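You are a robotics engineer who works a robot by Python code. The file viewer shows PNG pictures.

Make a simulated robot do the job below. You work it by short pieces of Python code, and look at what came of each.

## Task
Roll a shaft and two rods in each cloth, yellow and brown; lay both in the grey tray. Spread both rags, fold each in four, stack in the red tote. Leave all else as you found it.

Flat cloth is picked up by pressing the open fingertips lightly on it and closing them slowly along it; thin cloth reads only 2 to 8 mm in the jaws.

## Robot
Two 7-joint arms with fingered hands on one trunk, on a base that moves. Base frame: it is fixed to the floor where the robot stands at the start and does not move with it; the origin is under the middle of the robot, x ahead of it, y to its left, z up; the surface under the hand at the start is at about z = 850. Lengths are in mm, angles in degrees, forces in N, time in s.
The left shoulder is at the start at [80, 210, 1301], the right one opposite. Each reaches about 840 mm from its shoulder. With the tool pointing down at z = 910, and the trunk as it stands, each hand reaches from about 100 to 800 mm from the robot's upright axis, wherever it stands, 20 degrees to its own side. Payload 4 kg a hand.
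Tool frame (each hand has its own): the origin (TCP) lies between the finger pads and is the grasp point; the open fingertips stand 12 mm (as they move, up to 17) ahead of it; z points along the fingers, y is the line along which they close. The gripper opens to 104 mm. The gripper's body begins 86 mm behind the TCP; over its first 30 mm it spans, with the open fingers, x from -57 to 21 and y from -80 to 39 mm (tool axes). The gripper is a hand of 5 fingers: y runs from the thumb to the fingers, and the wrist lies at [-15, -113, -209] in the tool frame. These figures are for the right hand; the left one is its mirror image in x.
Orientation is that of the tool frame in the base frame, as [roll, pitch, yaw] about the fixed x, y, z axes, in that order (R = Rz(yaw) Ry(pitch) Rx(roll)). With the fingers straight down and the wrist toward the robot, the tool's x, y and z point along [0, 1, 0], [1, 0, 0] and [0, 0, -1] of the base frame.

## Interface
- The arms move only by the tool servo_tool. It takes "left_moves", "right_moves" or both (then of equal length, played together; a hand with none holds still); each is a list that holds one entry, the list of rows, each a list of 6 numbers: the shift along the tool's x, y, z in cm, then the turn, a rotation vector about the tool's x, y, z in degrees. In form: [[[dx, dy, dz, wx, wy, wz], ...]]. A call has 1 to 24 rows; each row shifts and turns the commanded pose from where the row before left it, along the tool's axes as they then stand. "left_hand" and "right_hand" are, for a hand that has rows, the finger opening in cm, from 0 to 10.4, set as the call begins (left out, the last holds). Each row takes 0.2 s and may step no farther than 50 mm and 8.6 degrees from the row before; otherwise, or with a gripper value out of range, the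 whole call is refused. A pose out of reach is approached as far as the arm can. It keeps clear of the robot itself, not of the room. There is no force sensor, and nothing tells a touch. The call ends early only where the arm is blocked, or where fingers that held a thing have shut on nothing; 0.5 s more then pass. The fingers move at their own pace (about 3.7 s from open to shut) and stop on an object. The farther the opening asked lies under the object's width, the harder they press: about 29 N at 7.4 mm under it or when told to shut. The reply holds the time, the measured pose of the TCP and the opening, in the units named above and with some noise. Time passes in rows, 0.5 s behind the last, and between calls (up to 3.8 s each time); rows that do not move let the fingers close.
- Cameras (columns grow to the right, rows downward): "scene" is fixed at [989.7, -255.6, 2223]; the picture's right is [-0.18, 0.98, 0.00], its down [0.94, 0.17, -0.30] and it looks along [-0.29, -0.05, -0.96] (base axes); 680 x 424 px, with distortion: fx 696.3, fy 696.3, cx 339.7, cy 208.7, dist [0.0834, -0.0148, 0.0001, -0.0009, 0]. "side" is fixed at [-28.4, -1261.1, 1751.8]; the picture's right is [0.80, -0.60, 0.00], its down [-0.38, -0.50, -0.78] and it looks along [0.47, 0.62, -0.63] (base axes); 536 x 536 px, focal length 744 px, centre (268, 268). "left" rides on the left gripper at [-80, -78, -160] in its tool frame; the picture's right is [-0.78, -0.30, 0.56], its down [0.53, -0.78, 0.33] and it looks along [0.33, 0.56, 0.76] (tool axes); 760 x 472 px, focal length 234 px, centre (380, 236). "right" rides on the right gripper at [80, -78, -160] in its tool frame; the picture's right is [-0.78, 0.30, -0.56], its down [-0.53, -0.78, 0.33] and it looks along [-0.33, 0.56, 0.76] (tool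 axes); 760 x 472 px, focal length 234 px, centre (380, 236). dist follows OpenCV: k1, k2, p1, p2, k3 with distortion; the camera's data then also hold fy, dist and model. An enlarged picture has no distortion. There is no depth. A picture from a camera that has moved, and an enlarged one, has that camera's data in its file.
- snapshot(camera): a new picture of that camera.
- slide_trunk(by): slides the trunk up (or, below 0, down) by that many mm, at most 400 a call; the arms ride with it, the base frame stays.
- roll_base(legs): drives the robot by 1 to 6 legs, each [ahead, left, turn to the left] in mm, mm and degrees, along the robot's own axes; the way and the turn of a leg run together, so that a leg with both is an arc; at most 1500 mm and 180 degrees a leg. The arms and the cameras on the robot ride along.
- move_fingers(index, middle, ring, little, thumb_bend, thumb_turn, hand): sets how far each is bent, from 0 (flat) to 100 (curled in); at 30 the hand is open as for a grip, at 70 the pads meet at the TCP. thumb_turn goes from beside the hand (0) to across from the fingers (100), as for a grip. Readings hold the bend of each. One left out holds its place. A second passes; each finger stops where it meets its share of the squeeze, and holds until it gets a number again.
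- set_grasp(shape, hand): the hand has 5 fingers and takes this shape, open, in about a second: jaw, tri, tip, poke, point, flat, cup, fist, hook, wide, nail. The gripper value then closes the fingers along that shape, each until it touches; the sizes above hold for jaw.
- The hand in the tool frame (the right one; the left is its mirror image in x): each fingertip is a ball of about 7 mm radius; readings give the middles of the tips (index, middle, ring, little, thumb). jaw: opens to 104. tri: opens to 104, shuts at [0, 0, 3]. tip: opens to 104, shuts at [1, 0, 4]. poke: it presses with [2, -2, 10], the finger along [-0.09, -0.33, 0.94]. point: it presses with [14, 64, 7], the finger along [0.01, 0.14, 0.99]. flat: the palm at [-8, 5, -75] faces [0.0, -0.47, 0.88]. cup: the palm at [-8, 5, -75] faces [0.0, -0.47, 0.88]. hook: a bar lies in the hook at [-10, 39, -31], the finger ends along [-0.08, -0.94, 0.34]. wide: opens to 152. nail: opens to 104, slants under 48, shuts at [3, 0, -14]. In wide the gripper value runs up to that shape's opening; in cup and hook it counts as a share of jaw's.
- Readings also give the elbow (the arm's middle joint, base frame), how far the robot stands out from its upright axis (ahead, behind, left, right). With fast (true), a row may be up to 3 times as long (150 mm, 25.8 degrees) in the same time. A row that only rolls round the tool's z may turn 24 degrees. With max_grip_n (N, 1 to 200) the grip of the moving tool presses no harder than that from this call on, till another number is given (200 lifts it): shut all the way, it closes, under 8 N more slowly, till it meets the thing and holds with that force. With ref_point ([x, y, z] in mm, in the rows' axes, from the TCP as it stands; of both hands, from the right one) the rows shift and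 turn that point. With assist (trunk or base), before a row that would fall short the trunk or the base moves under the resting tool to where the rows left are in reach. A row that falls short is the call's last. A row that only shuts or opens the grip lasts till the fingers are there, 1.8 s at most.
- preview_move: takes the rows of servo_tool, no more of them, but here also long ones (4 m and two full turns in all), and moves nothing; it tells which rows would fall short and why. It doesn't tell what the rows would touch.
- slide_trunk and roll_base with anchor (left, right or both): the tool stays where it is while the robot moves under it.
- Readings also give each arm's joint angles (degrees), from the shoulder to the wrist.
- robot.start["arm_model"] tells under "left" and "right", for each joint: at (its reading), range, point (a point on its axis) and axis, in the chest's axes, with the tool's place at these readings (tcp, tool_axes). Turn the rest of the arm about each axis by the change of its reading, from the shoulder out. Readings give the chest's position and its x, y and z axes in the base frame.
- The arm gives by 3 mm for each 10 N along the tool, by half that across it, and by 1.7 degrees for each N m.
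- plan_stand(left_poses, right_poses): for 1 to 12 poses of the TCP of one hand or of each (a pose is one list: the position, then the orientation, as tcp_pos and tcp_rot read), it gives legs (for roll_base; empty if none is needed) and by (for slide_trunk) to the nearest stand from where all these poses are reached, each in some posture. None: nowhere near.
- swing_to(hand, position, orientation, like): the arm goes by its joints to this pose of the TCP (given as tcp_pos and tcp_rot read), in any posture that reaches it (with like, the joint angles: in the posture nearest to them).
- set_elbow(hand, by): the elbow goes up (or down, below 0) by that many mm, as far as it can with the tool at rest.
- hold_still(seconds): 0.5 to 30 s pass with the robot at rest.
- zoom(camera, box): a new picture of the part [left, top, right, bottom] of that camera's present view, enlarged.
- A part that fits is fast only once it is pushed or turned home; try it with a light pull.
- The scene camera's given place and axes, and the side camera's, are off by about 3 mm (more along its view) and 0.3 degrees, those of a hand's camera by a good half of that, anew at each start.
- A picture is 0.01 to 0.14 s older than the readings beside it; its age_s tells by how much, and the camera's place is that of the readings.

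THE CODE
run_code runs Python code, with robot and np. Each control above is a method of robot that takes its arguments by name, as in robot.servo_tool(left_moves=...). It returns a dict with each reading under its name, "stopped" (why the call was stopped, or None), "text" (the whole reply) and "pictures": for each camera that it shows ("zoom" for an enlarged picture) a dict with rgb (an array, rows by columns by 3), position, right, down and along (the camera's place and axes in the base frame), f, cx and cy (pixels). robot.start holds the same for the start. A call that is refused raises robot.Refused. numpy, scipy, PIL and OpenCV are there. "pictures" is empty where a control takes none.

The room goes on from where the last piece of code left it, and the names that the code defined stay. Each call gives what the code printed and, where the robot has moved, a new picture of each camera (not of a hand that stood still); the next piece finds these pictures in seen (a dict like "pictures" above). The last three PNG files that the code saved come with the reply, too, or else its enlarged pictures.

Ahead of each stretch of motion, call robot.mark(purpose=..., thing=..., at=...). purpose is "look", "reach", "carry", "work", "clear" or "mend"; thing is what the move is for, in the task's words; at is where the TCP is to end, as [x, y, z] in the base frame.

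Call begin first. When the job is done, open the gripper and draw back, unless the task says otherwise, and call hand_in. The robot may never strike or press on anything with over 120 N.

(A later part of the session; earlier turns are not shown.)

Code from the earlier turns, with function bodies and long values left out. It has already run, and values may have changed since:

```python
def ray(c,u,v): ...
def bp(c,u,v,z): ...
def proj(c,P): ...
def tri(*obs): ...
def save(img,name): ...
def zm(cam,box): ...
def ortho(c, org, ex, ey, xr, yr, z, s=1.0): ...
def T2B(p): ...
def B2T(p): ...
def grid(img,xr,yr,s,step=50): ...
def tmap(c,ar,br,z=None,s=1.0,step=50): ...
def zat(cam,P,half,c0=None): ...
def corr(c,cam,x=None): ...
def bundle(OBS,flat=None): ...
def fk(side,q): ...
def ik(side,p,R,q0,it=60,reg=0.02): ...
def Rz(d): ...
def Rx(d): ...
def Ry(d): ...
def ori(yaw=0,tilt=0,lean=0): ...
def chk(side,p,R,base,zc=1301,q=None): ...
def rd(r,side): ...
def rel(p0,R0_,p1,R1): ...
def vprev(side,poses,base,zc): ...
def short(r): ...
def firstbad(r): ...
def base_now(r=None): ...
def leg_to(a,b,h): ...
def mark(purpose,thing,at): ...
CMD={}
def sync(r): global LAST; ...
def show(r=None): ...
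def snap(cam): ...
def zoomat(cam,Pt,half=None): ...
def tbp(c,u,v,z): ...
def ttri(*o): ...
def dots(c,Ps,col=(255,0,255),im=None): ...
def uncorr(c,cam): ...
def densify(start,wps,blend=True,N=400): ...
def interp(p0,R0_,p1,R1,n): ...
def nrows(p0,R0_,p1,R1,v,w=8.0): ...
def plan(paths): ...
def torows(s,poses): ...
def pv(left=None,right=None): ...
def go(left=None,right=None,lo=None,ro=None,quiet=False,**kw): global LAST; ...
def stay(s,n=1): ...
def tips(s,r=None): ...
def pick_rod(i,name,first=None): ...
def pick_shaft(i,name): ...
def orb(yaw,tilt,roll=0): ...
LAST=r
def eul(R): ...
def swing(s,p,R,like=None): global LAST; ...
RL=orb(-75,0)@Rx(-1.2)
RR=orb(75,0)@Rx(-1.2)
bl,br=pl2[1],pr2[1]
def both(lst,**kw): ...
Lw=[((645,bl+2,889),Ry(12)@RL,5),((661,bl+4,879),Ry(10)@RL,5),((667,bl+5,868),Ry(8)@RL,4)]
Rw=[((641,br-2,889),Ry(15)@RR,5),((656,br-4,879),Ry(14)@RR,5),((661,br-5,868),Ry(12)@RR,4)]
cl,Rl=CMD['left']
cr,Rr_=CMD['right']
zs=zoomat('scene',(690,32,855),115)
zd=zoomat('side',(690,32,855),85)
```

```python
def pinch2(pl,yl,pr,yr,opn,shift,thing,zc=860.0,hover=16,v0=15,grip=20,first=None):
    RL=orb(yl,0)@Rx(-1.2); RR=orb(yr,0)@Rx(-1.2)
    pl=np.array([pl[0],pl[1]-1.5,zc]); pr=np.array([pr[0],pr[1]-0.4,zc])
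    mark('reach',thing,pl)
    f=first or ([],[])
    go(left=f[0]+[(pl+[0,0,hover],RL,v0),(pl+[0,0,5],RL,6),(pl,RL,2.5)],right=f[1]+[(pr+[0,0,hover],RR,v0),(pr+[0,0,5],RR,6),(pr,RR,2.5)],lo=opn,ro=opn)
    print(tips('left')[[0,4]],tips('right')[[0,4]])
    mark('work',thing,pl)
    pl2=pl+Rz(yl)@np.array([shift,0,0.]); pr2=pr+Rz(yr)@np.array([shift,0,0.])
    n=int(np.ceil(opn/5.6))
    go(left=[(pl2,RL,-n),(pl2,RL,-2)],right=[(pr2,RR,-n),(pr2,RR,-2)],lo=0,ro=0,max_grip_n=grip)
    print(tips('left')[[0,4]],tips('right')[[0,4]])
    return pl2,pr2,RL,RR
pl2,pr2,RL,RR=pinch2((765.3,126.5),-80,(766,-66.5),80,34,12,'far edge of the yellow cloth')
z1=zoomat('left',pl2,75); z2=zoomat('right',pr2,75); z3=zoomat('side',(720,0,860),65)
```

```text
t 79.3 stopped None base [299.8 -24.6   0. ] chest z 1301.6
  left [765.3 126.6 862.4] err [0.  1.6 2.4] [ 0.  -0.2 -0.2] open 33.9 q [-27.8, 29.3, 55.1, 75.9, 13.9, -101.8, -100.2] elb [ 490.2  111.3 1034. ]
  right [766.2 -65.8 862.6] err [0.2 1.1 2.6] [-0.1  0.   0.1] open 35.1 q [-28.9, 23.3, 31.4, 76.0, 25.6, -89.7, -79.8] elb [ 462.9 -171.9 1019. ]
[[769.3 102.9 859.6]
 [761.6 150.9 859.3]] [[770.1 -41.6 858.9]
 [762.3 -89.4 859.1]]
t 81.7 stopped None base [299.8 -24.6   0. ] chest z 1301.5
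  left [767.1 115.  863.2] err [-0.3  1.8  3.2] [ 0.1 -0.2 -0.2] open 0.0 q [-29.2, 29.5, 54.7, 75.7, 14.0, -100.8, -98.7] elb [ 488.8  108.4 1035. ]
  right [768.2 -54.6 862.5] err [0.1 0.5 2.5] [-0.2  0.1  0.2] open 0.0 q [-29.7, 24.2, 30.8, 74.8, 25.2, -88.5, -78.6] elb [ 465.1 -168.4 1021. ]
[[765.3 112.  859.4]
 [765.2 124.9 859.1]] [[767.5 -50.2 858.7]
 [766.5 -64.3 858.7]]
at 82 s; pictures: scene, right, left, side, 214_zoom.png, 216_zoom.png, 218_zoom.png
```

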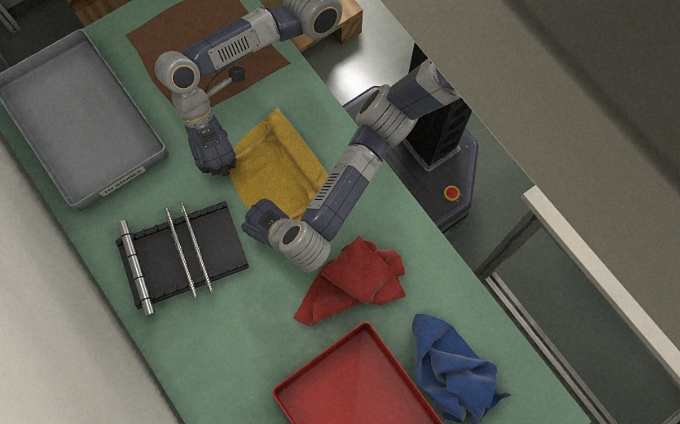

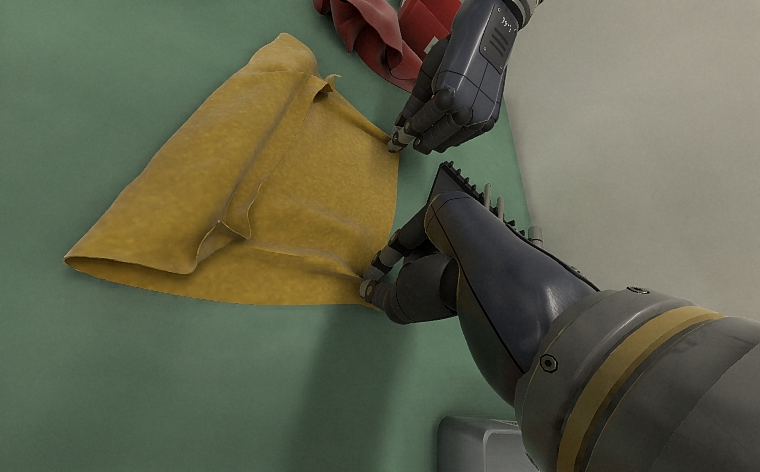

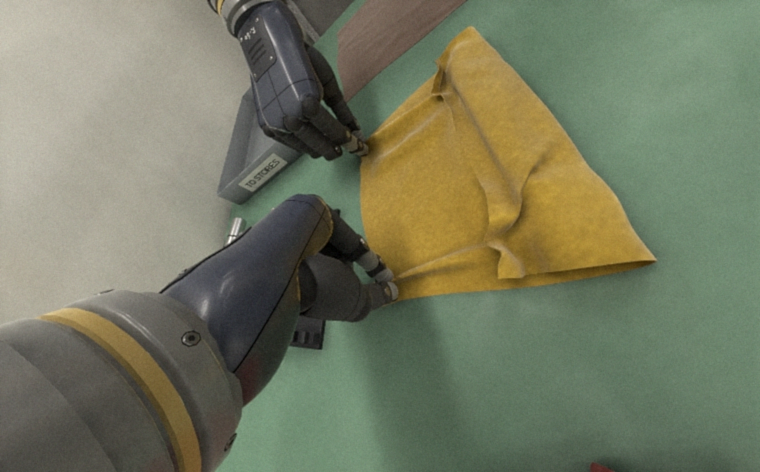

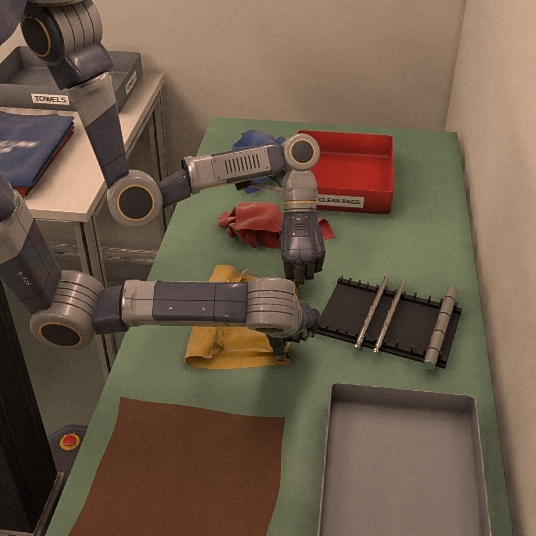

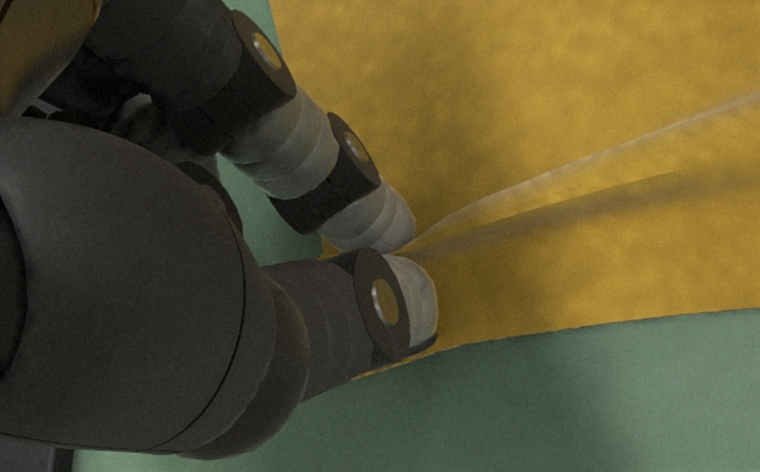

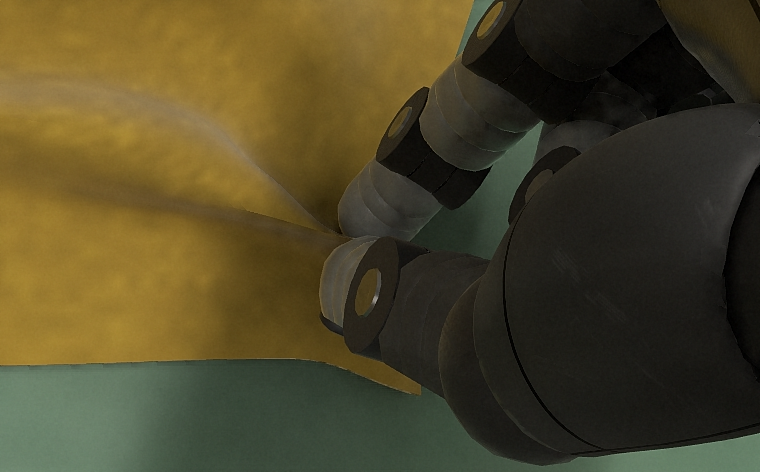

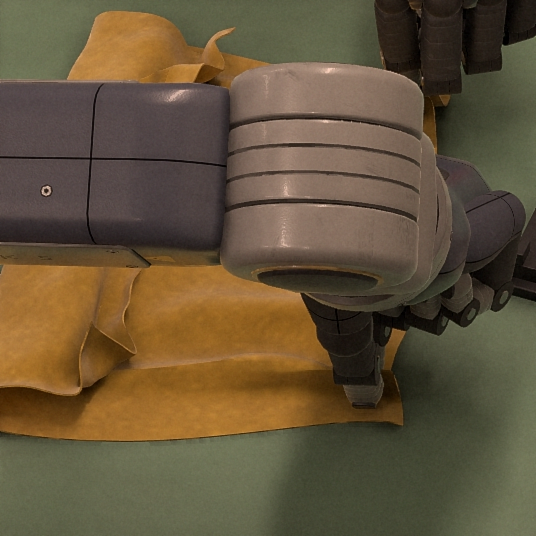

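```python
bl,br=pl2[1]+2,pr2[1]-2
seq=[(762,876,0,8),(742,910,-6,14),(705,938,-14,16),(660,947,-22,16),(615,934,-28,16),(580,900,-33,12),(561,874,-35,7)]
Lw=[((a,bl,z),Ry(t)@RL,v) for a,z,t,v in seq]; Rw=[((a,br,z),Ry(t)@RR,v) for a,z,t,v in seq]
mark('work','far half of the yellow cloth round the bundle',Lw[-1][0])
if pv(Lw,Rw): go(Lw,Rw)
z1=zoomat('left',CMD['left'][0]+[40,0,0],130); z2=zoomat('right',CMD['right'][0]+[40,0,0],130); z3=zoomat('side',(610,0,870),65)
```

```text
preview: every row is in reach
t 89.9 stopped None base [299.8 -24.6   0. ] chest z 1300.9
  left [560.5 117.  876.2] err [-0.5  1.8  2.2] [-0.1 -0.   0.1] open 0.0 q [-38.4, -54.1, 18.4, 119.1, 71.9, -27.2, -113.5] elb [ 173.8  342.  1141. ]
  right [561.1 -56.6 875.1] err [0.1 0.5 1.1] [-0.   0.3 -0.1] open 0.0 q [-41.4, -41.7, -0.4, 118.7, 13.1, -23.6, -60.0] elb [ 217.6 -372.9 1090. ]
at 90 s; pictures: scene, right, left, side, 224_zoom.png, 226_zoom.png, 228_zoom.png
```

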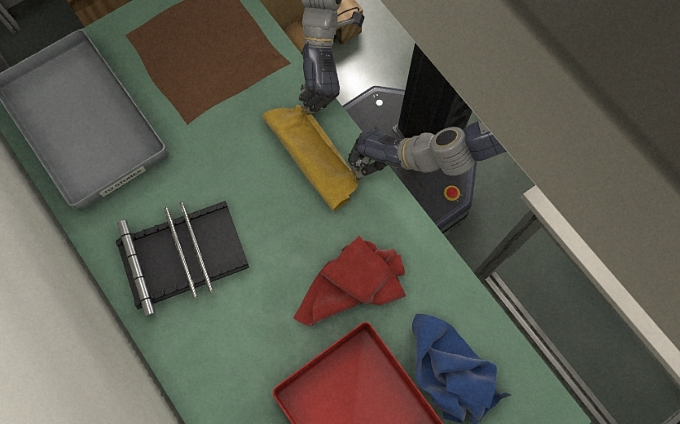

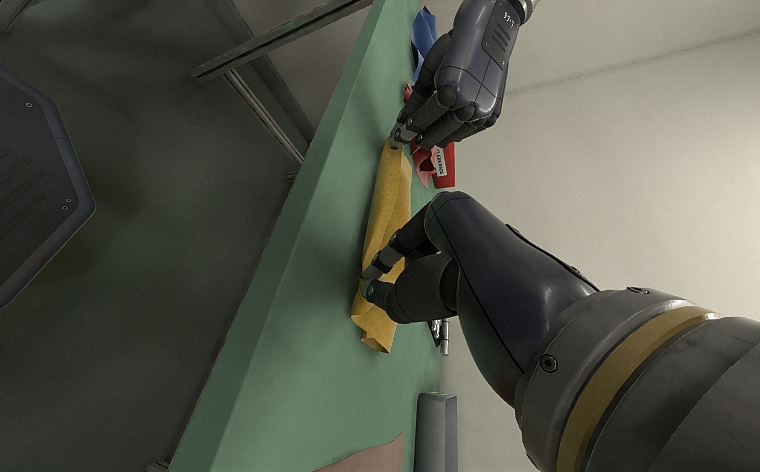

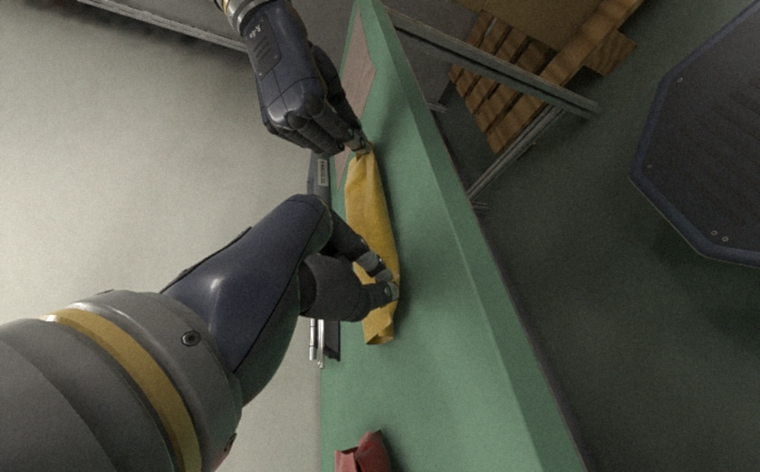

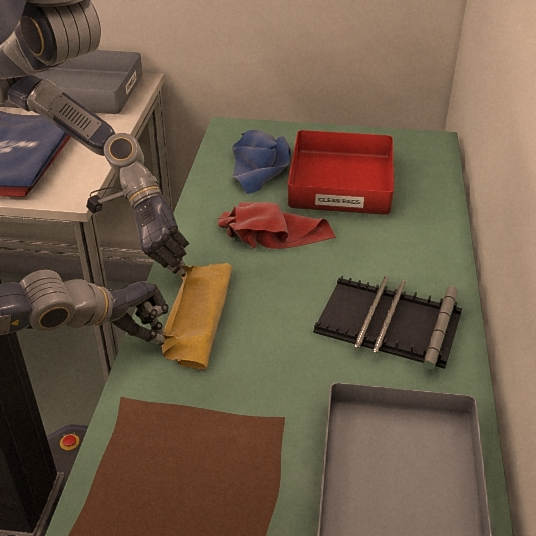

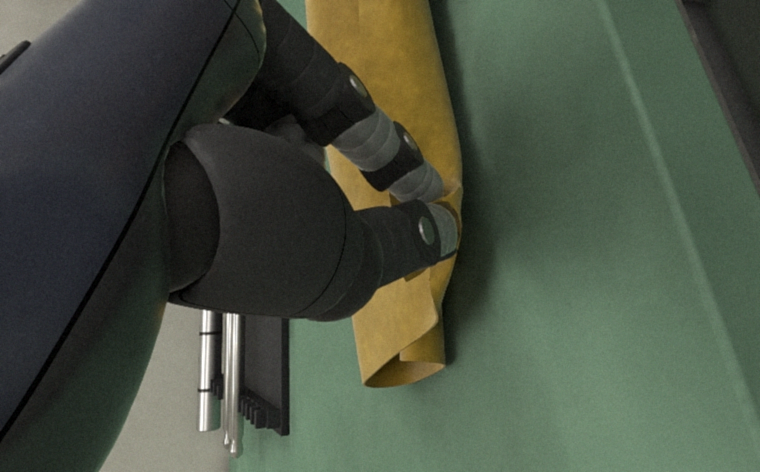

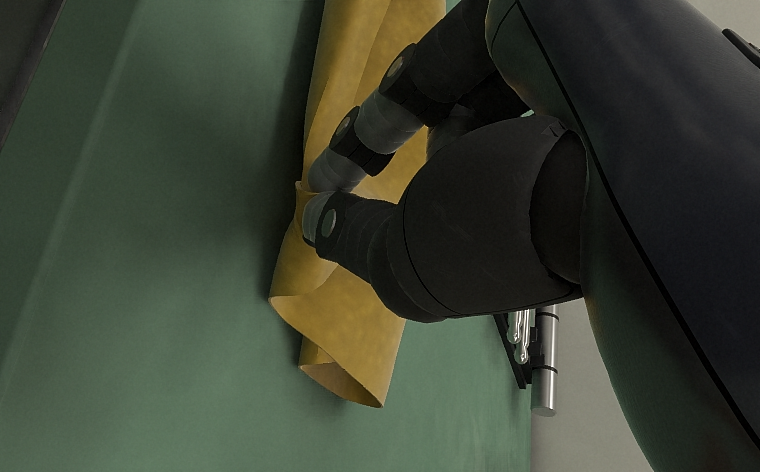

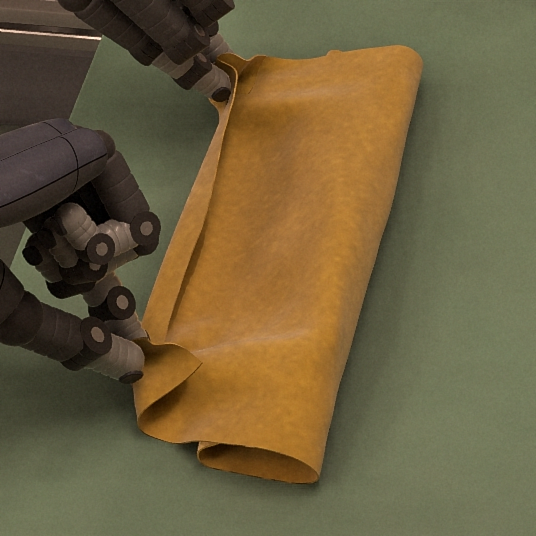

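```python
zs=zoomat('scene',(610,32,860),100)
save(tmap(zs,(520,720),(-130,190),z=863,s=3,step=20),'a.png')
print(ttri((z3,318,470),(z2,383,406)), ttri((z3,199,450),(z2,301,368)))
```

```text
(array([ 651.7, -103.3,  862.9]), array([1.3, 1.3])) (array([600.5, -97.2, 856. ]), array([2.3, 2.3]))
at 90 s; pictures: a.png
```

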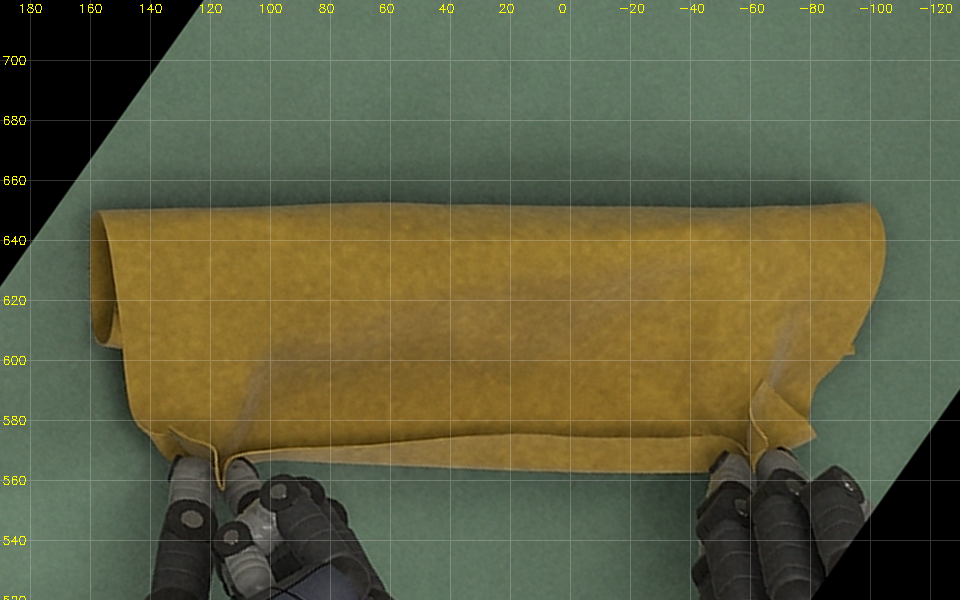

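```python
cl,Rl=CMD['left']; cr,Rr_=CMD['right']
go(left=[(cl+[-9,1,-7],Rl,3)],right=[(cr+[-9,-1,-6],Rr_,3)],quiet=True)
mark('clear','tail of the yellow cloth',(525,130,895))
cl,Rl=CMD['left']; cr,Rr_=CMD['right']
go(left=[(cl+[-1,12,1],Rl,-6)],right=[(cr+[-1,-12,1],Rr_,-6)],lo=32,ro=32,quiet=True)
cl,Rl=CMD['left']; cr,Rr_=CMD['right']
go(left=[(cl+[-12,0,3],Rl,6),(cl+[-22,0,35],orb(-65,-30),14)],right=[(cr+[-12,0,3],Rr_,6),(cr+[-15,-25,35],orb(70,-25),14)])
zs=zoomat('scene',(610,32,860),100); z3=zoomat('side',(600,0,870),65)
save(tmap(zs,(500,700),(-130,190),z=858,s=3,step=20),'a.png'); save(z3['rgb'],'b.png')
```

```text
t 94.4 stopped None base [299.8 -24.6   0. ] chest z 1300.6
  left [528.1 128.8 905.4] err [-0.9  0.6  2.4] [ 0.1 -0.1 -0.1] open 33.6 q [-31.2, -64.9, 13.8, 125.9, 79.7, -20.7, -111.0] elb [ 134.   329.8 1191. ]
  right [535.6 -94.2 905.5] err [-0.4  0.9  1.5] [ 0.2 -0.1 -0. ] open 33.9 q [-38.8, -50.9, 3.0, 128.9, 19.7, -29.0, -53.0] elb [ 185.6 -384.5 1127. ]
at 94 s; pictures: scene, right, left, side, a.png, b.png
```

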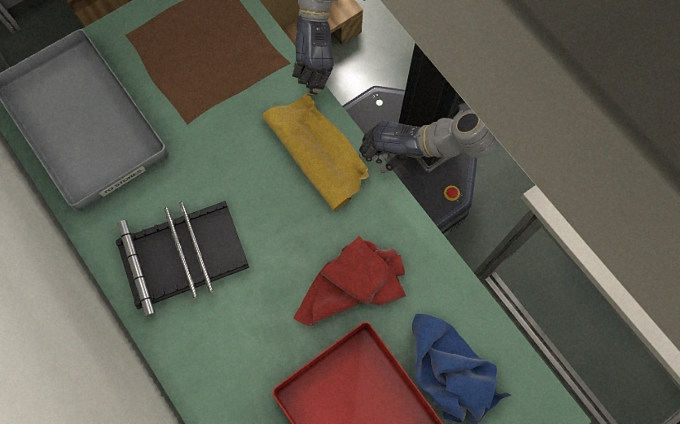

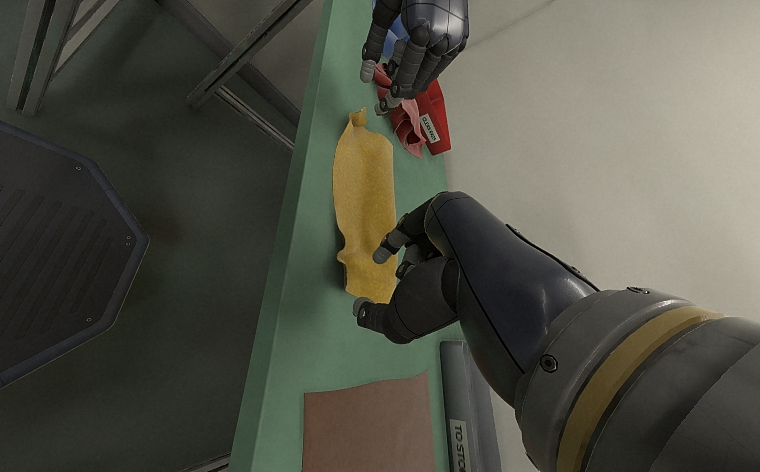

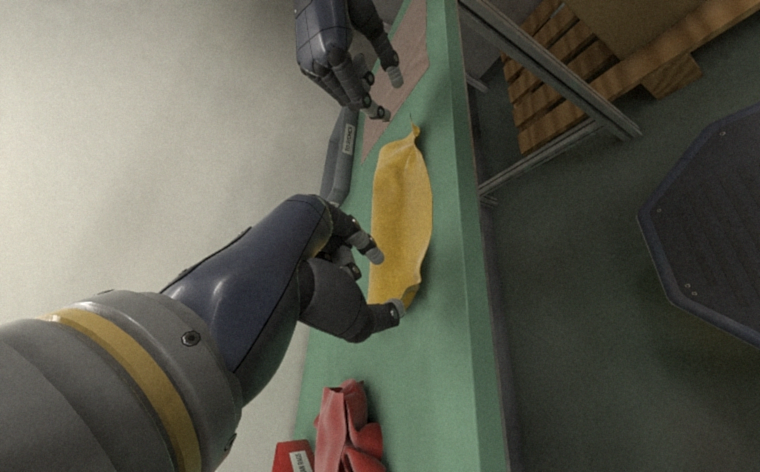

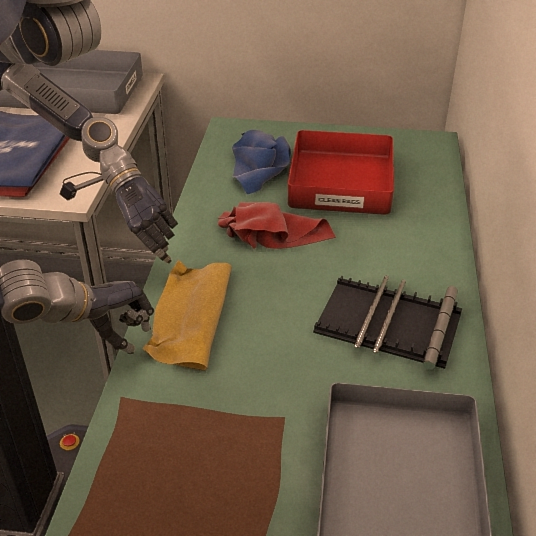

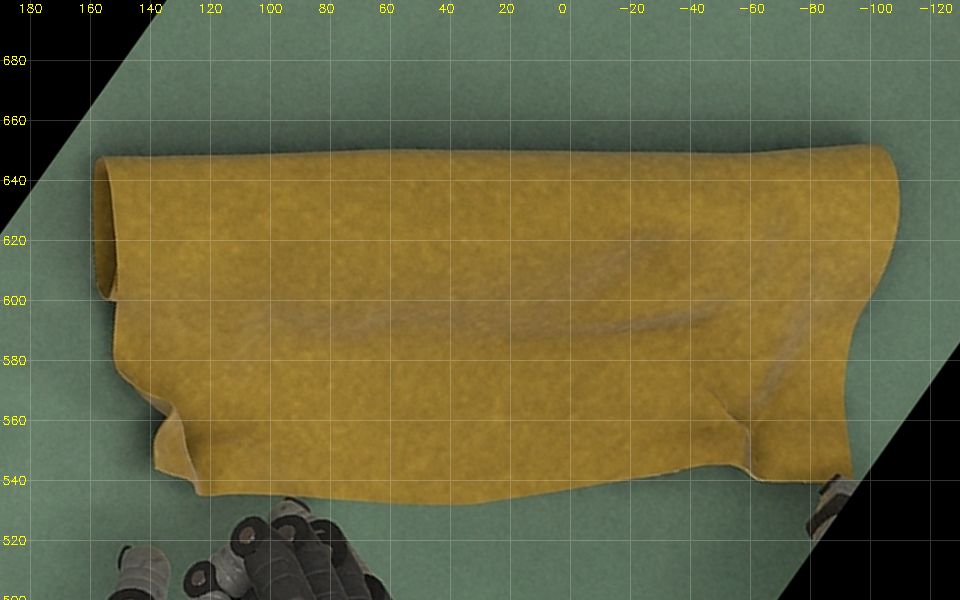

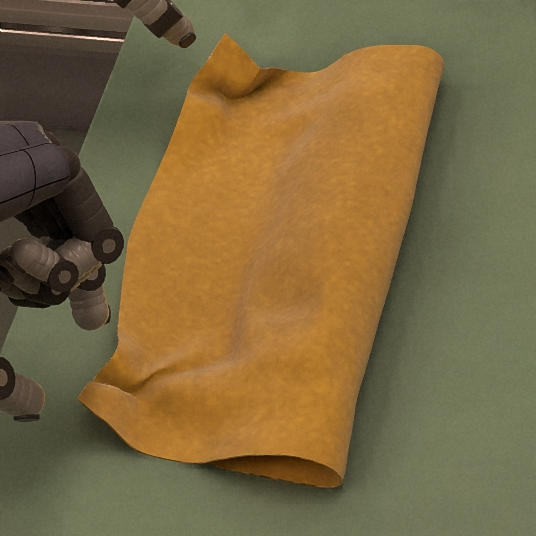

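```python
def flatpose(a,b,z,yaw,pitch=-28,ref=(11,95,-16)):
    R=ori(yaw,pitch); return np.array([a,b,z])-R@np.array(ref),R
for yw in (0,-20,-35):
    W=[flatpose(600,60,930,-50),flatpose(638,32,895,yw),flatpose(638,32,872,yw),flatpose(760,32,872,yw)]
    print(yw,W[2][0]); pv(left=W)
    q=np.array(LAST['left_joint angles'])
    for w in W:
        q,e,P=chk('left',w[0],w[1],base_now(),1301,q); print('  ',q,round(e,1),P[3],P[5])
```

```text
0 [561.6  21.  813.3]
preview: left hand would fall short: row 2, 3, 4 (row 2: the arm would meet the robot's body; short by 30.0 mm and 15.0 degrees; another posture of the arm reaches the last pose; with assist the robot looks for a place from which the rows are in reach)
   [ -13.9  -47.6   21.9  109.4   94.2  -52.9 -103.4] 0.0 [ 148.9  235.8 1112.2] [ 426.5  273.1 1002.8]
   [  53.8  -65.   -16.2   97.6  114.3  -36.2 -159.1] 35.9 [ 208.1  -35.9 1191.7] [377.3  55.4 960.5]
   [  61.2  -65.   -12.3   92.3  107.5  -43.4 -157.3] 16.5 [ 239.   -56.5 1192. ] [368.6  45.9 940.8]
   [  65.5  -53.3  -34.7   88.6  101.3  -21.2 -148. ] 0.0 [ 263.8  -36.2 1134.8] [485.3  36.1 944.8]
-20 [562.5  47.8 813.3]
preview: every row is in reach
   [ -13.9  -47.6   21.9  109.4   94.2  -52.9 -103.4] 0.0 [ 148.9  235.8 1112.2] [ 426.5  273.1 1002.8]
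   [  22.2  -54.6  -11.6  104.   101.3  -27.2 -128.6] 0.0 [ 139.6   93.7 1143. ] [381.2 129.8 967.8]
   [  28.9  -52.8  -10.7   98.6   99.8  -33.2 -131.4] 0.0 [ 156.5   68.9 1135.1] [381.2 129.8 944.8]
   [ 22.8 -30.1 -21.2  93.5  72.3 -17.6 -92. ] 0.0 [ 221.8  128.8 1050.6] [503.2 129.8 944.8]
-35 [569.1  66.8 813.3]
preview: every row is in reach
   [ -13.9  -47.6   21.9  109.4   94.2  -52.9 -103.4] 0.0 [ 148.9  235.8 1112.2] [ 426.5  273.1 1002.8]
   [   2.8  -45.9    1.   104.6   91.2  -34.7 -109.4] 0.0 [ 149.   175.3 1106.3] [415.3 192.9 967.8]
   [   7.8  -43.6    0.3   99.2   92.3  -38.3 -114.4] 0.0 [ 158.7  156.4 1097.3] [415.3 192.9 944.8]
   [  2.2 -21.6   0.1  91.4  74.8 -34.6 -89.6] 0.0 [ 249.   181.6 1029.4] [537.3 192.9 944.8]
at 94 s; pictures: scene, side
```

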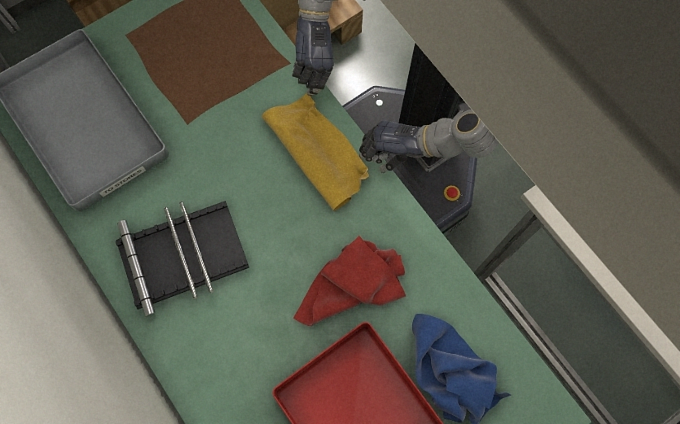

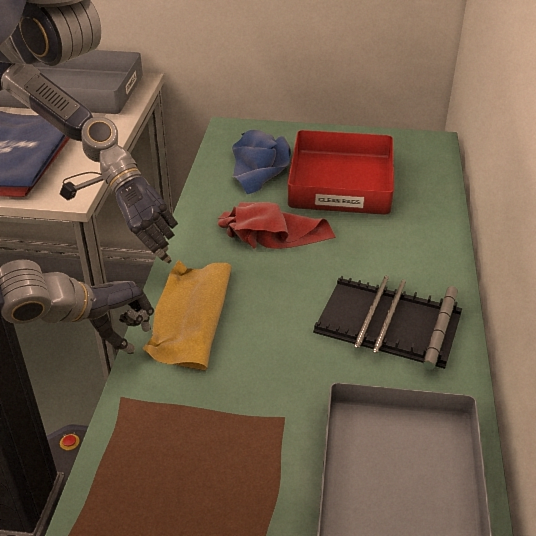

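```python
mark('reach','yellow bundle, to roll it',flatpose(638,32,895,-25)[0])
r=robot.set_grasp(shape='flat',hand='left'); LAST=r; print(r['left_fingertips'],r['left_bend'])
W=[flatpose(612,50,935,-45,-24)+(20,),flatpose(638,32,900,-25)+(14,)]
if pv(left=W): go(left=W)
print(tips('left'))
z3=zoomat('side',(570,50,900),90); z2=zoomat('right',(570,60,900),130); z1=zoomat('left',(600,30,890),170)
```

```text
[[-11.0, 94.2, -22.6], [11.3, 103.6, -16.9], [31.5, 93.5, -18.6], [55.8, 68.8, -29.5], [-44.0, 54.8, -48.0]] [2.0, 2.0, 5.0, 11.0, 71.0, 12.0]
preview: every row is in reach
t 97.8 stopped None base [299.8 -24.6   0. ] chest z 1300.6
  left [562.9  55.1 843. ] err [-1.2  0.8  1.7] [0.  0.3 0.1] open 0.0 q [2.5, -50.9, -8.2, 106.4, 106.7, -17.8, -123.2] elb [ 131.9  181.3 1127. ]
  right [535.8 -94.1 905.4] err [-0.2  1.   1.4] [ 0.2 -0.1 -0. ] open 33.9 q [-38.8, -50.9, 3.0, 128.8, 19.6, -28.9, -53.0] elb [ 186.3 -383.8 1127. ]
[[624.8  13.5 909.2]
 [644.4  28.9 909.3]
 [645.3  53.2 909.8]
 [631.6  84.3 909.4]
 [571.9   6.4 910.9]]
at 98 s; pictures: scene, left, side, 248_zoom.png, 250_zoom.png, 252_zoom.png
```

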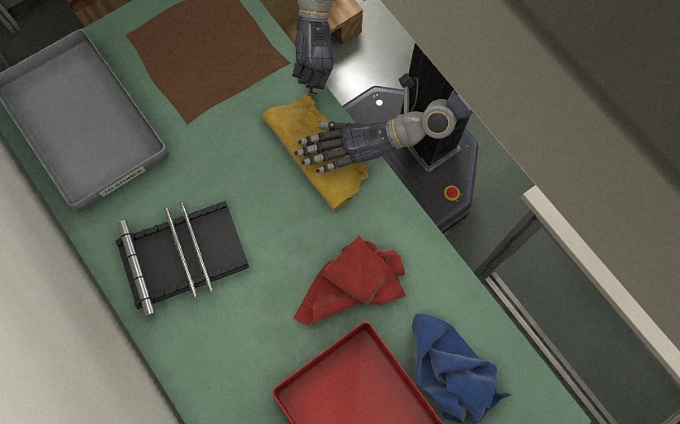

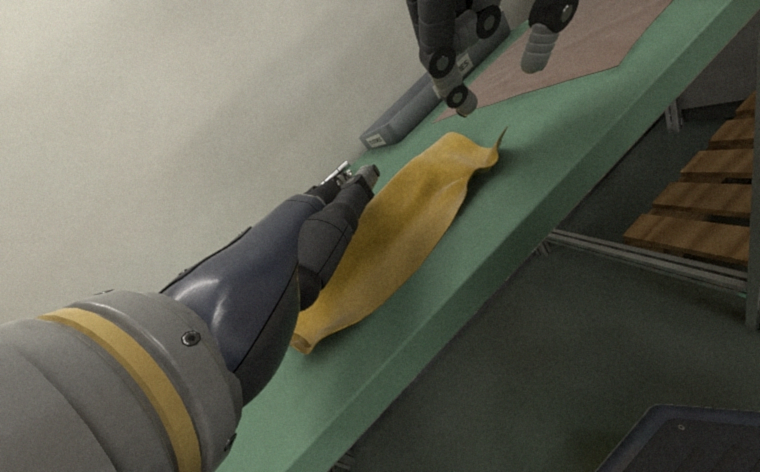

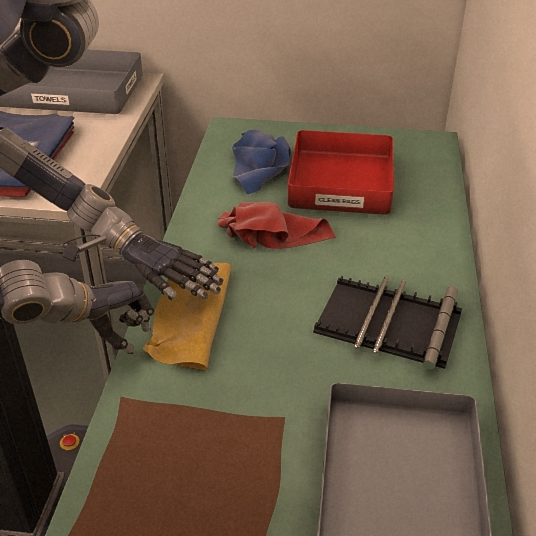

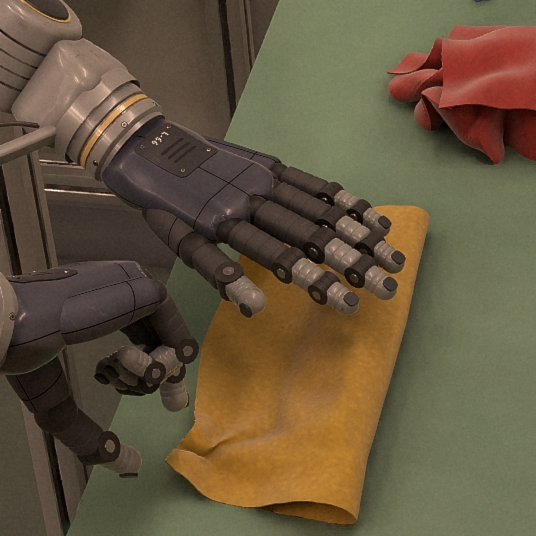

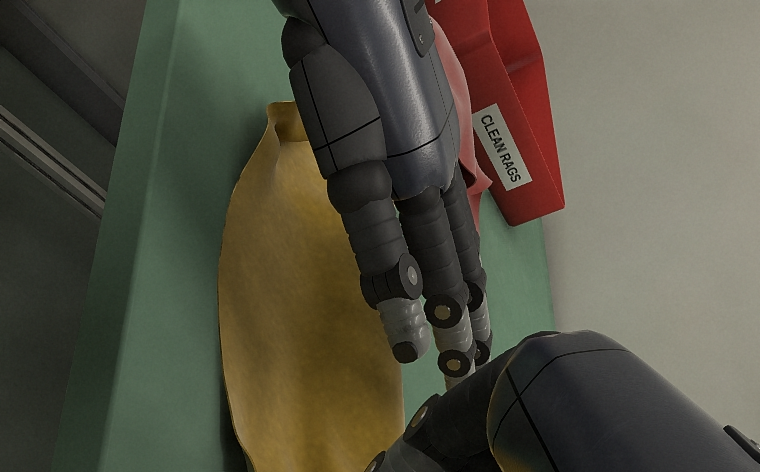

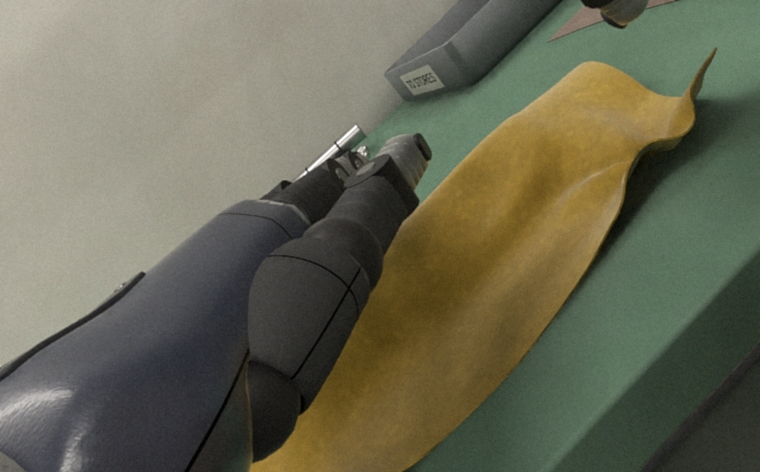

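```python
c,Rf=CMD['left']
st=c+[7,-6,-32.5]
mark('work','roll the yellow cloth up',st+[120,0,0])
go(left=[(st+[0,0,9],Rf,8),(st,Rf,3)]); print(tips('left')[:,2])
go(left=[(st+[60,0,0],Rf,6)]); print(tips('left'))
z3=zoomat('side',(630,20,880),80); z2=zoomat('right',(630,0,870),110); zs=zoomat('scene',(640,32,860),100)
```

```text
t 99.7 stopped None base [299.8 -24.6   0. ] chest z 1300.6
  left [570.5  49.6 810.8] err [-0.6  1.3  2. ] [-0.   0.2  0.1] open 0.0 q [7.7, -46.6, -9.4, 98.7, 109.3, -21.6, -128.8] elb [ 147.2  161.3 1109. ]
  right [535.8 -94.5 905.1] err [-0.2  0.5  1.1] [ 0.2 -0.1  0.1] open 33.9 q [-38.8, -50.9, 3.0, 128.8, 19.7, -28.9, -53.0] elb [ 186.3 -383.8 1127. ]
[877.1 877.2 877.8 877.3 878.7]
t 102.9 stopped None base [299.8 -24.6   0. ] chest z 1301.3
  left [630.3  49.3 810.2] err [-0.9  1.   1.4] [-0.1  0.3  0.1] open 0.0 q [-6.5, -34.7, -6.9, 96.3, 99.9, -10.2, -109.0] elb [ 191.1  212.3 1066. ]
  right [535.8 -94.6 905.2] err [-0.2  0.5  1.2] [ 0.2 -0.1 -0. ] open 33.9 q [-38.8, -50.9, 3.0, 128.7, 19.7, -28.8, -53.1] elb [ 186.3 -383.8 1128. ]
[[692.2   7.8 876.5]
 [711.7  23.2 876.6]
 [712.6  47.5 877.1]
 [698.9  78.5 876.6]
 [639.2   0.6 878.2]]
at 103 s; pictures: scene, left, side, 257_zoom.png, 259_zoom.png, 261_zoom.png
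```

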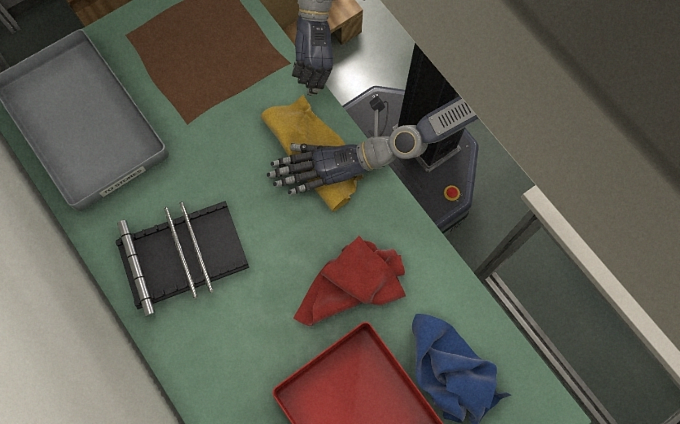

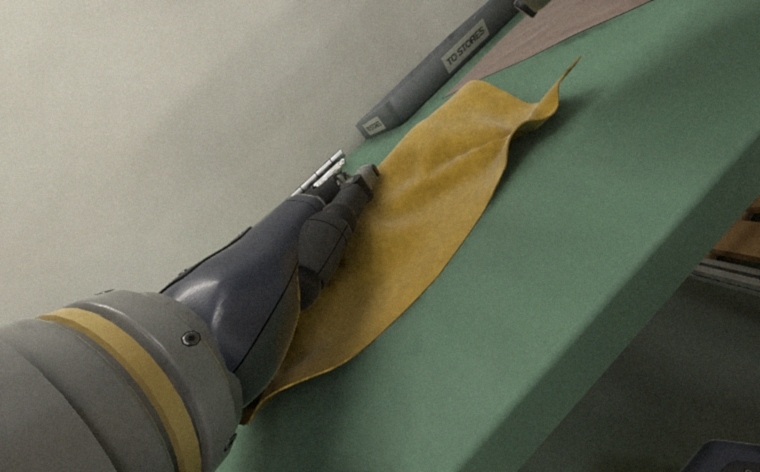

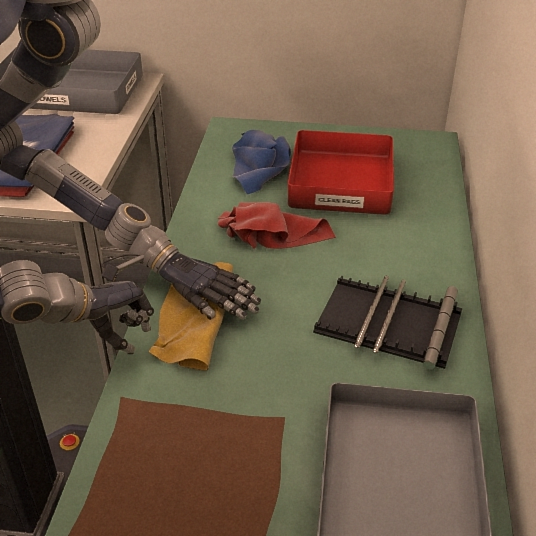

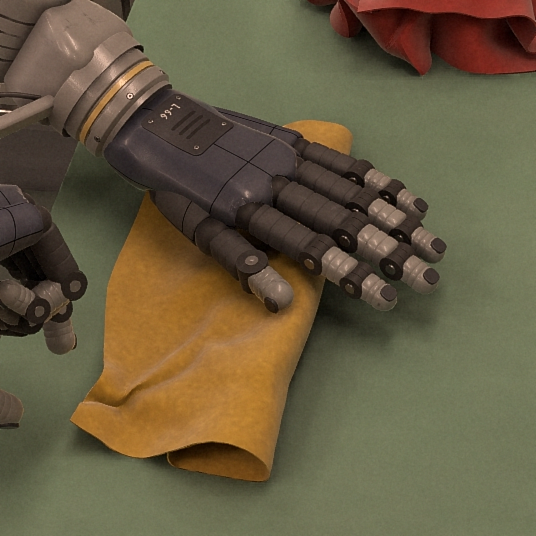

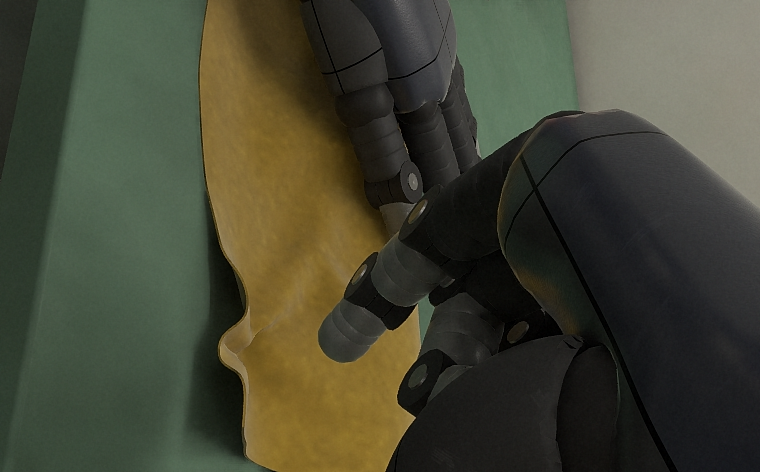

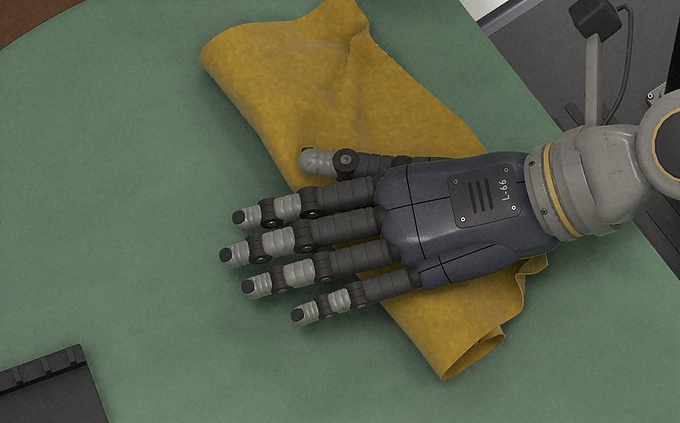

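```python
save(tmap(zs,(500,760),(-130,190),z=860,s=2.5,step=20),'a.png')
mark('mend','roll the yellow cloth up',st+[2,0,-6])
go(left=[(st+[50,0,7],Rf,12),(st+[2,0,7],Rf,24),(st+[2,0,-6],Rf,4)]); print(tips('left'),LAST['left_fingertips'],LAST['left_bend'])
z3=zoomat('side',(630,20,880),80); save(z3['rgb'],'b.png')
```

```text
t 105.0 stopped None base [299.8 -24.6   0. ] chest z 1300.7
  left [572.9  49.1 806.5] err [-0.2  0.8  3.7] [-0.1 -0.5 -0. ] open 0.0 q [9.1, -45.8, -9.5, 97.0, 110.9, -23.1, -131.3] elb [ 150.7  156.3 1106. ]
  right [535.6 -94.6 905.2] err [-0.4  0.5  1.2] [ 0.2 -0.1  0.1] open 33.9 q [-38.8, -50.9, 3.0, 128.8, 19.7, -28.9, -53.0] elb [ 186.3 -383.8 1127. ]
[[634.1   6.8 876.7]
 [653.4  23.  874. ]
 [654.4  47.2 874.5]
 [640.3  78.3 875.4]
 [580.9   1.7 875.1]] [[-12.4, 97.9, -26.7], [10.4, 106.0, -19.2], [32.8, 98.0, -24.1], [55.0, 75.6, -37.2], [-39.5, 56.7, -47.4]] [0.0, 0.0, 0.0, 0.0, 70.0, 0.0]
at 105 s; pictures: scene, left, side, a.png, b.png
```

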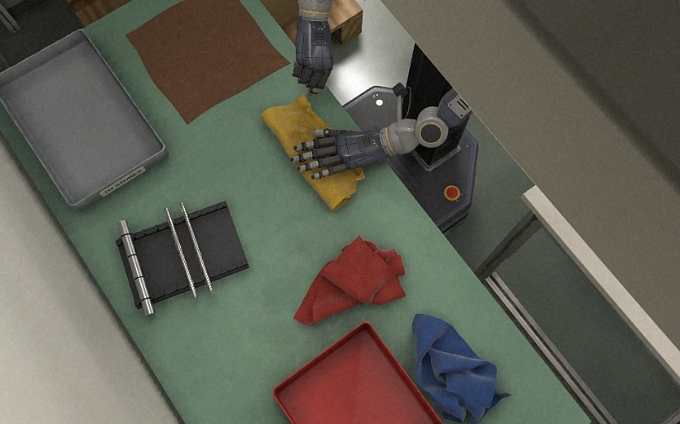

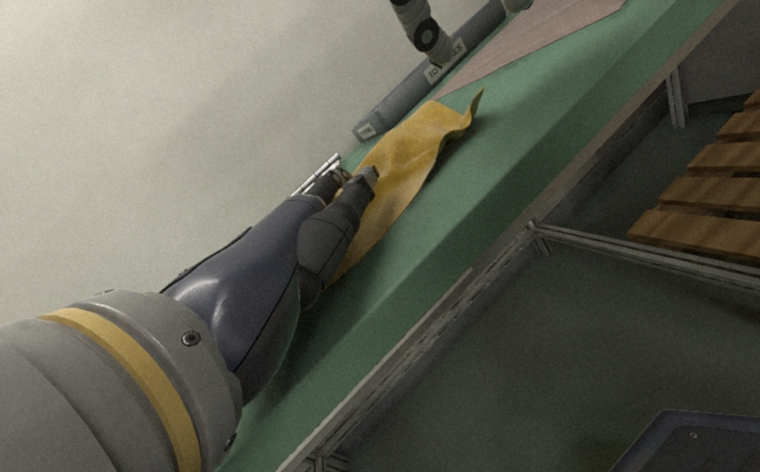

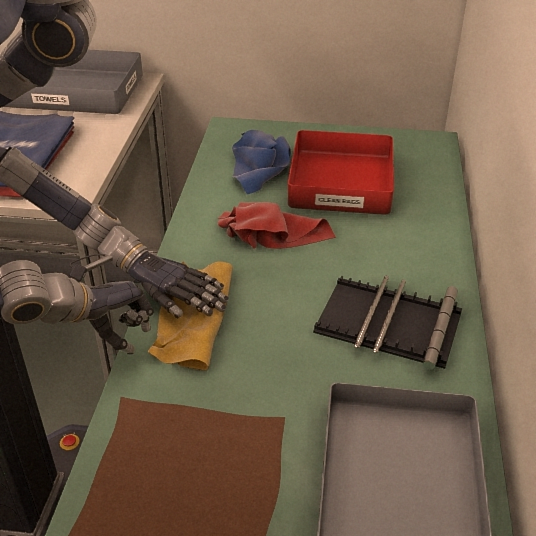

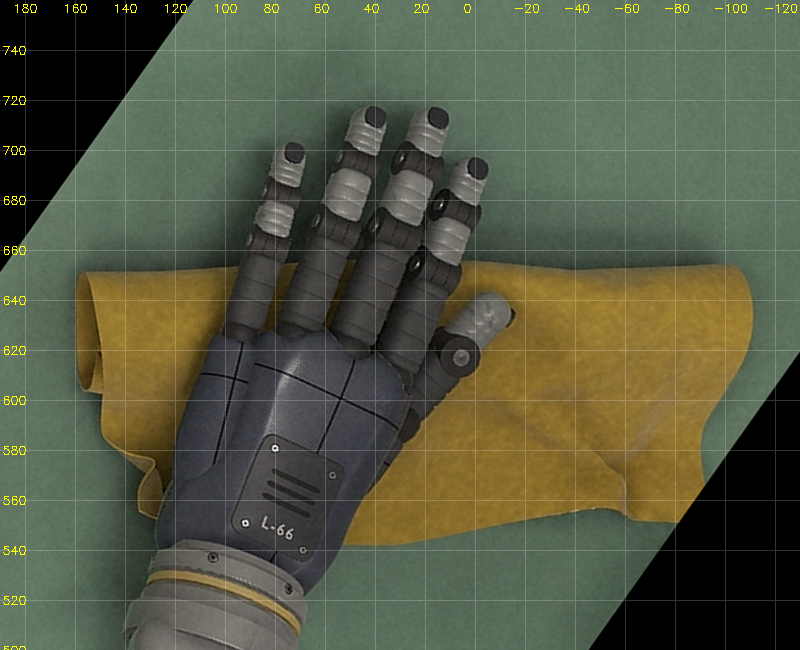

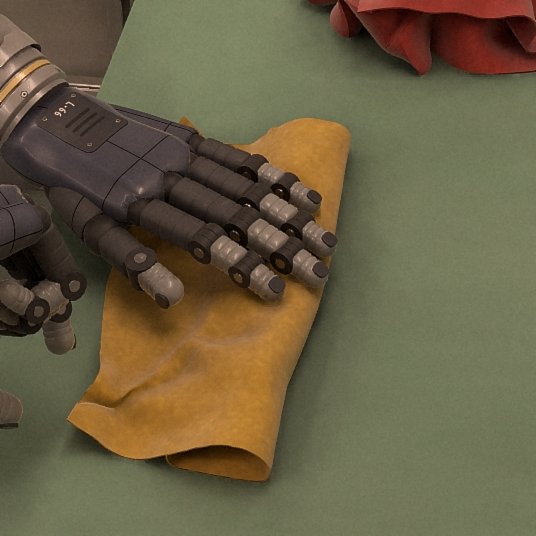

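```python
z2=zoomat('right',(590,20,875),90); z3=zoomat('side',(590,30,880),50); z1=zoomat('left',(580,20,870),110)
```

```text
at 110 s; pictures: 268_zoom.png, 270_zoom.png, 272_zoom.png
```

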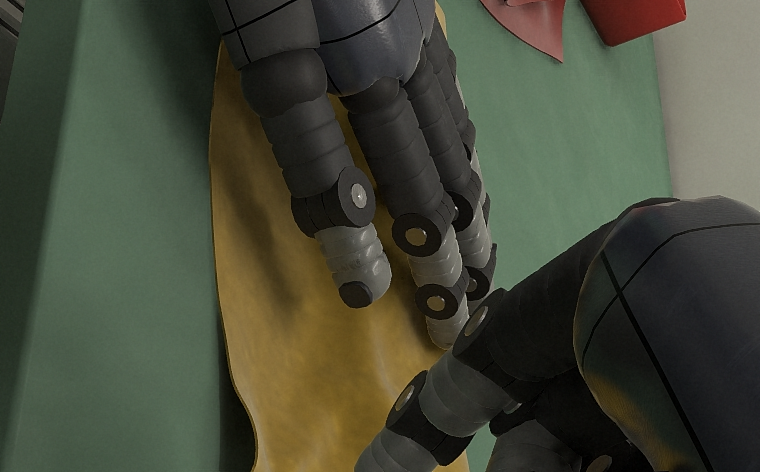

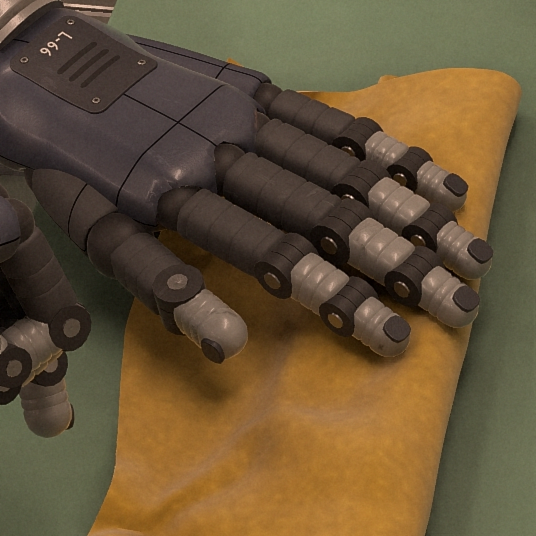

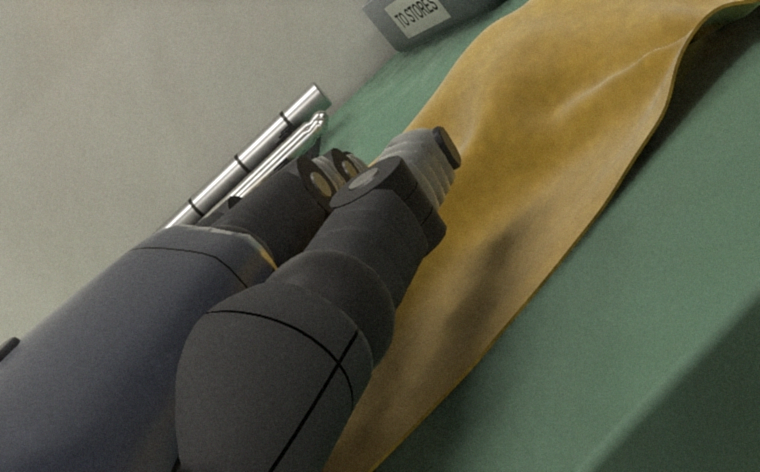

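```python
for n,a,b in[('idxDIP',(436,302),(336,320)),('idxPIP',(416,236),(272,281)),('idxMCP',(375,100),(180,205)),('thIP',(358,196),(177,282)),('thMCP',(283,80),(112,240)),('midDIP',(472,285),(402,288))]:
    print(n,*ttri((z2,*a),(z3,*b)))
print(ttri((z1,320,184),(z3,272,281)))
r=robot.preview_move(left_moves=[[[0,0,0,0,0,0]]]); print(r['text'])
```

```text
idxDIP [617.    9.2 879.2] [0.1 0.1]
idxPIP [594.1  18.8 884.9] [0.2 0.2]
idxMCP [558.8  41.4 892.9] [0.9 0.9]
thIP [563.4  14.7 884.4] [0.1 0.1]
thMCP [535.6  36.8 879. ] [0.8 0.8]
midDIP [636.2  23.7 882.5] [0.2 0.2]
(array([594. ,  20. , 884.4]), array([0.6, 0.6]))
every row is in reach
left fingertips at the last pose, as now bent (base frame): [[459.0, -436.0, 872.0], [485.0, -439.0, 872.0], [502.0, -422.0, 871.0], [514.0, -390.0, 873.0], [417.0, -404.0, 872.0]]
at 114 s; pictures: scene, side
```

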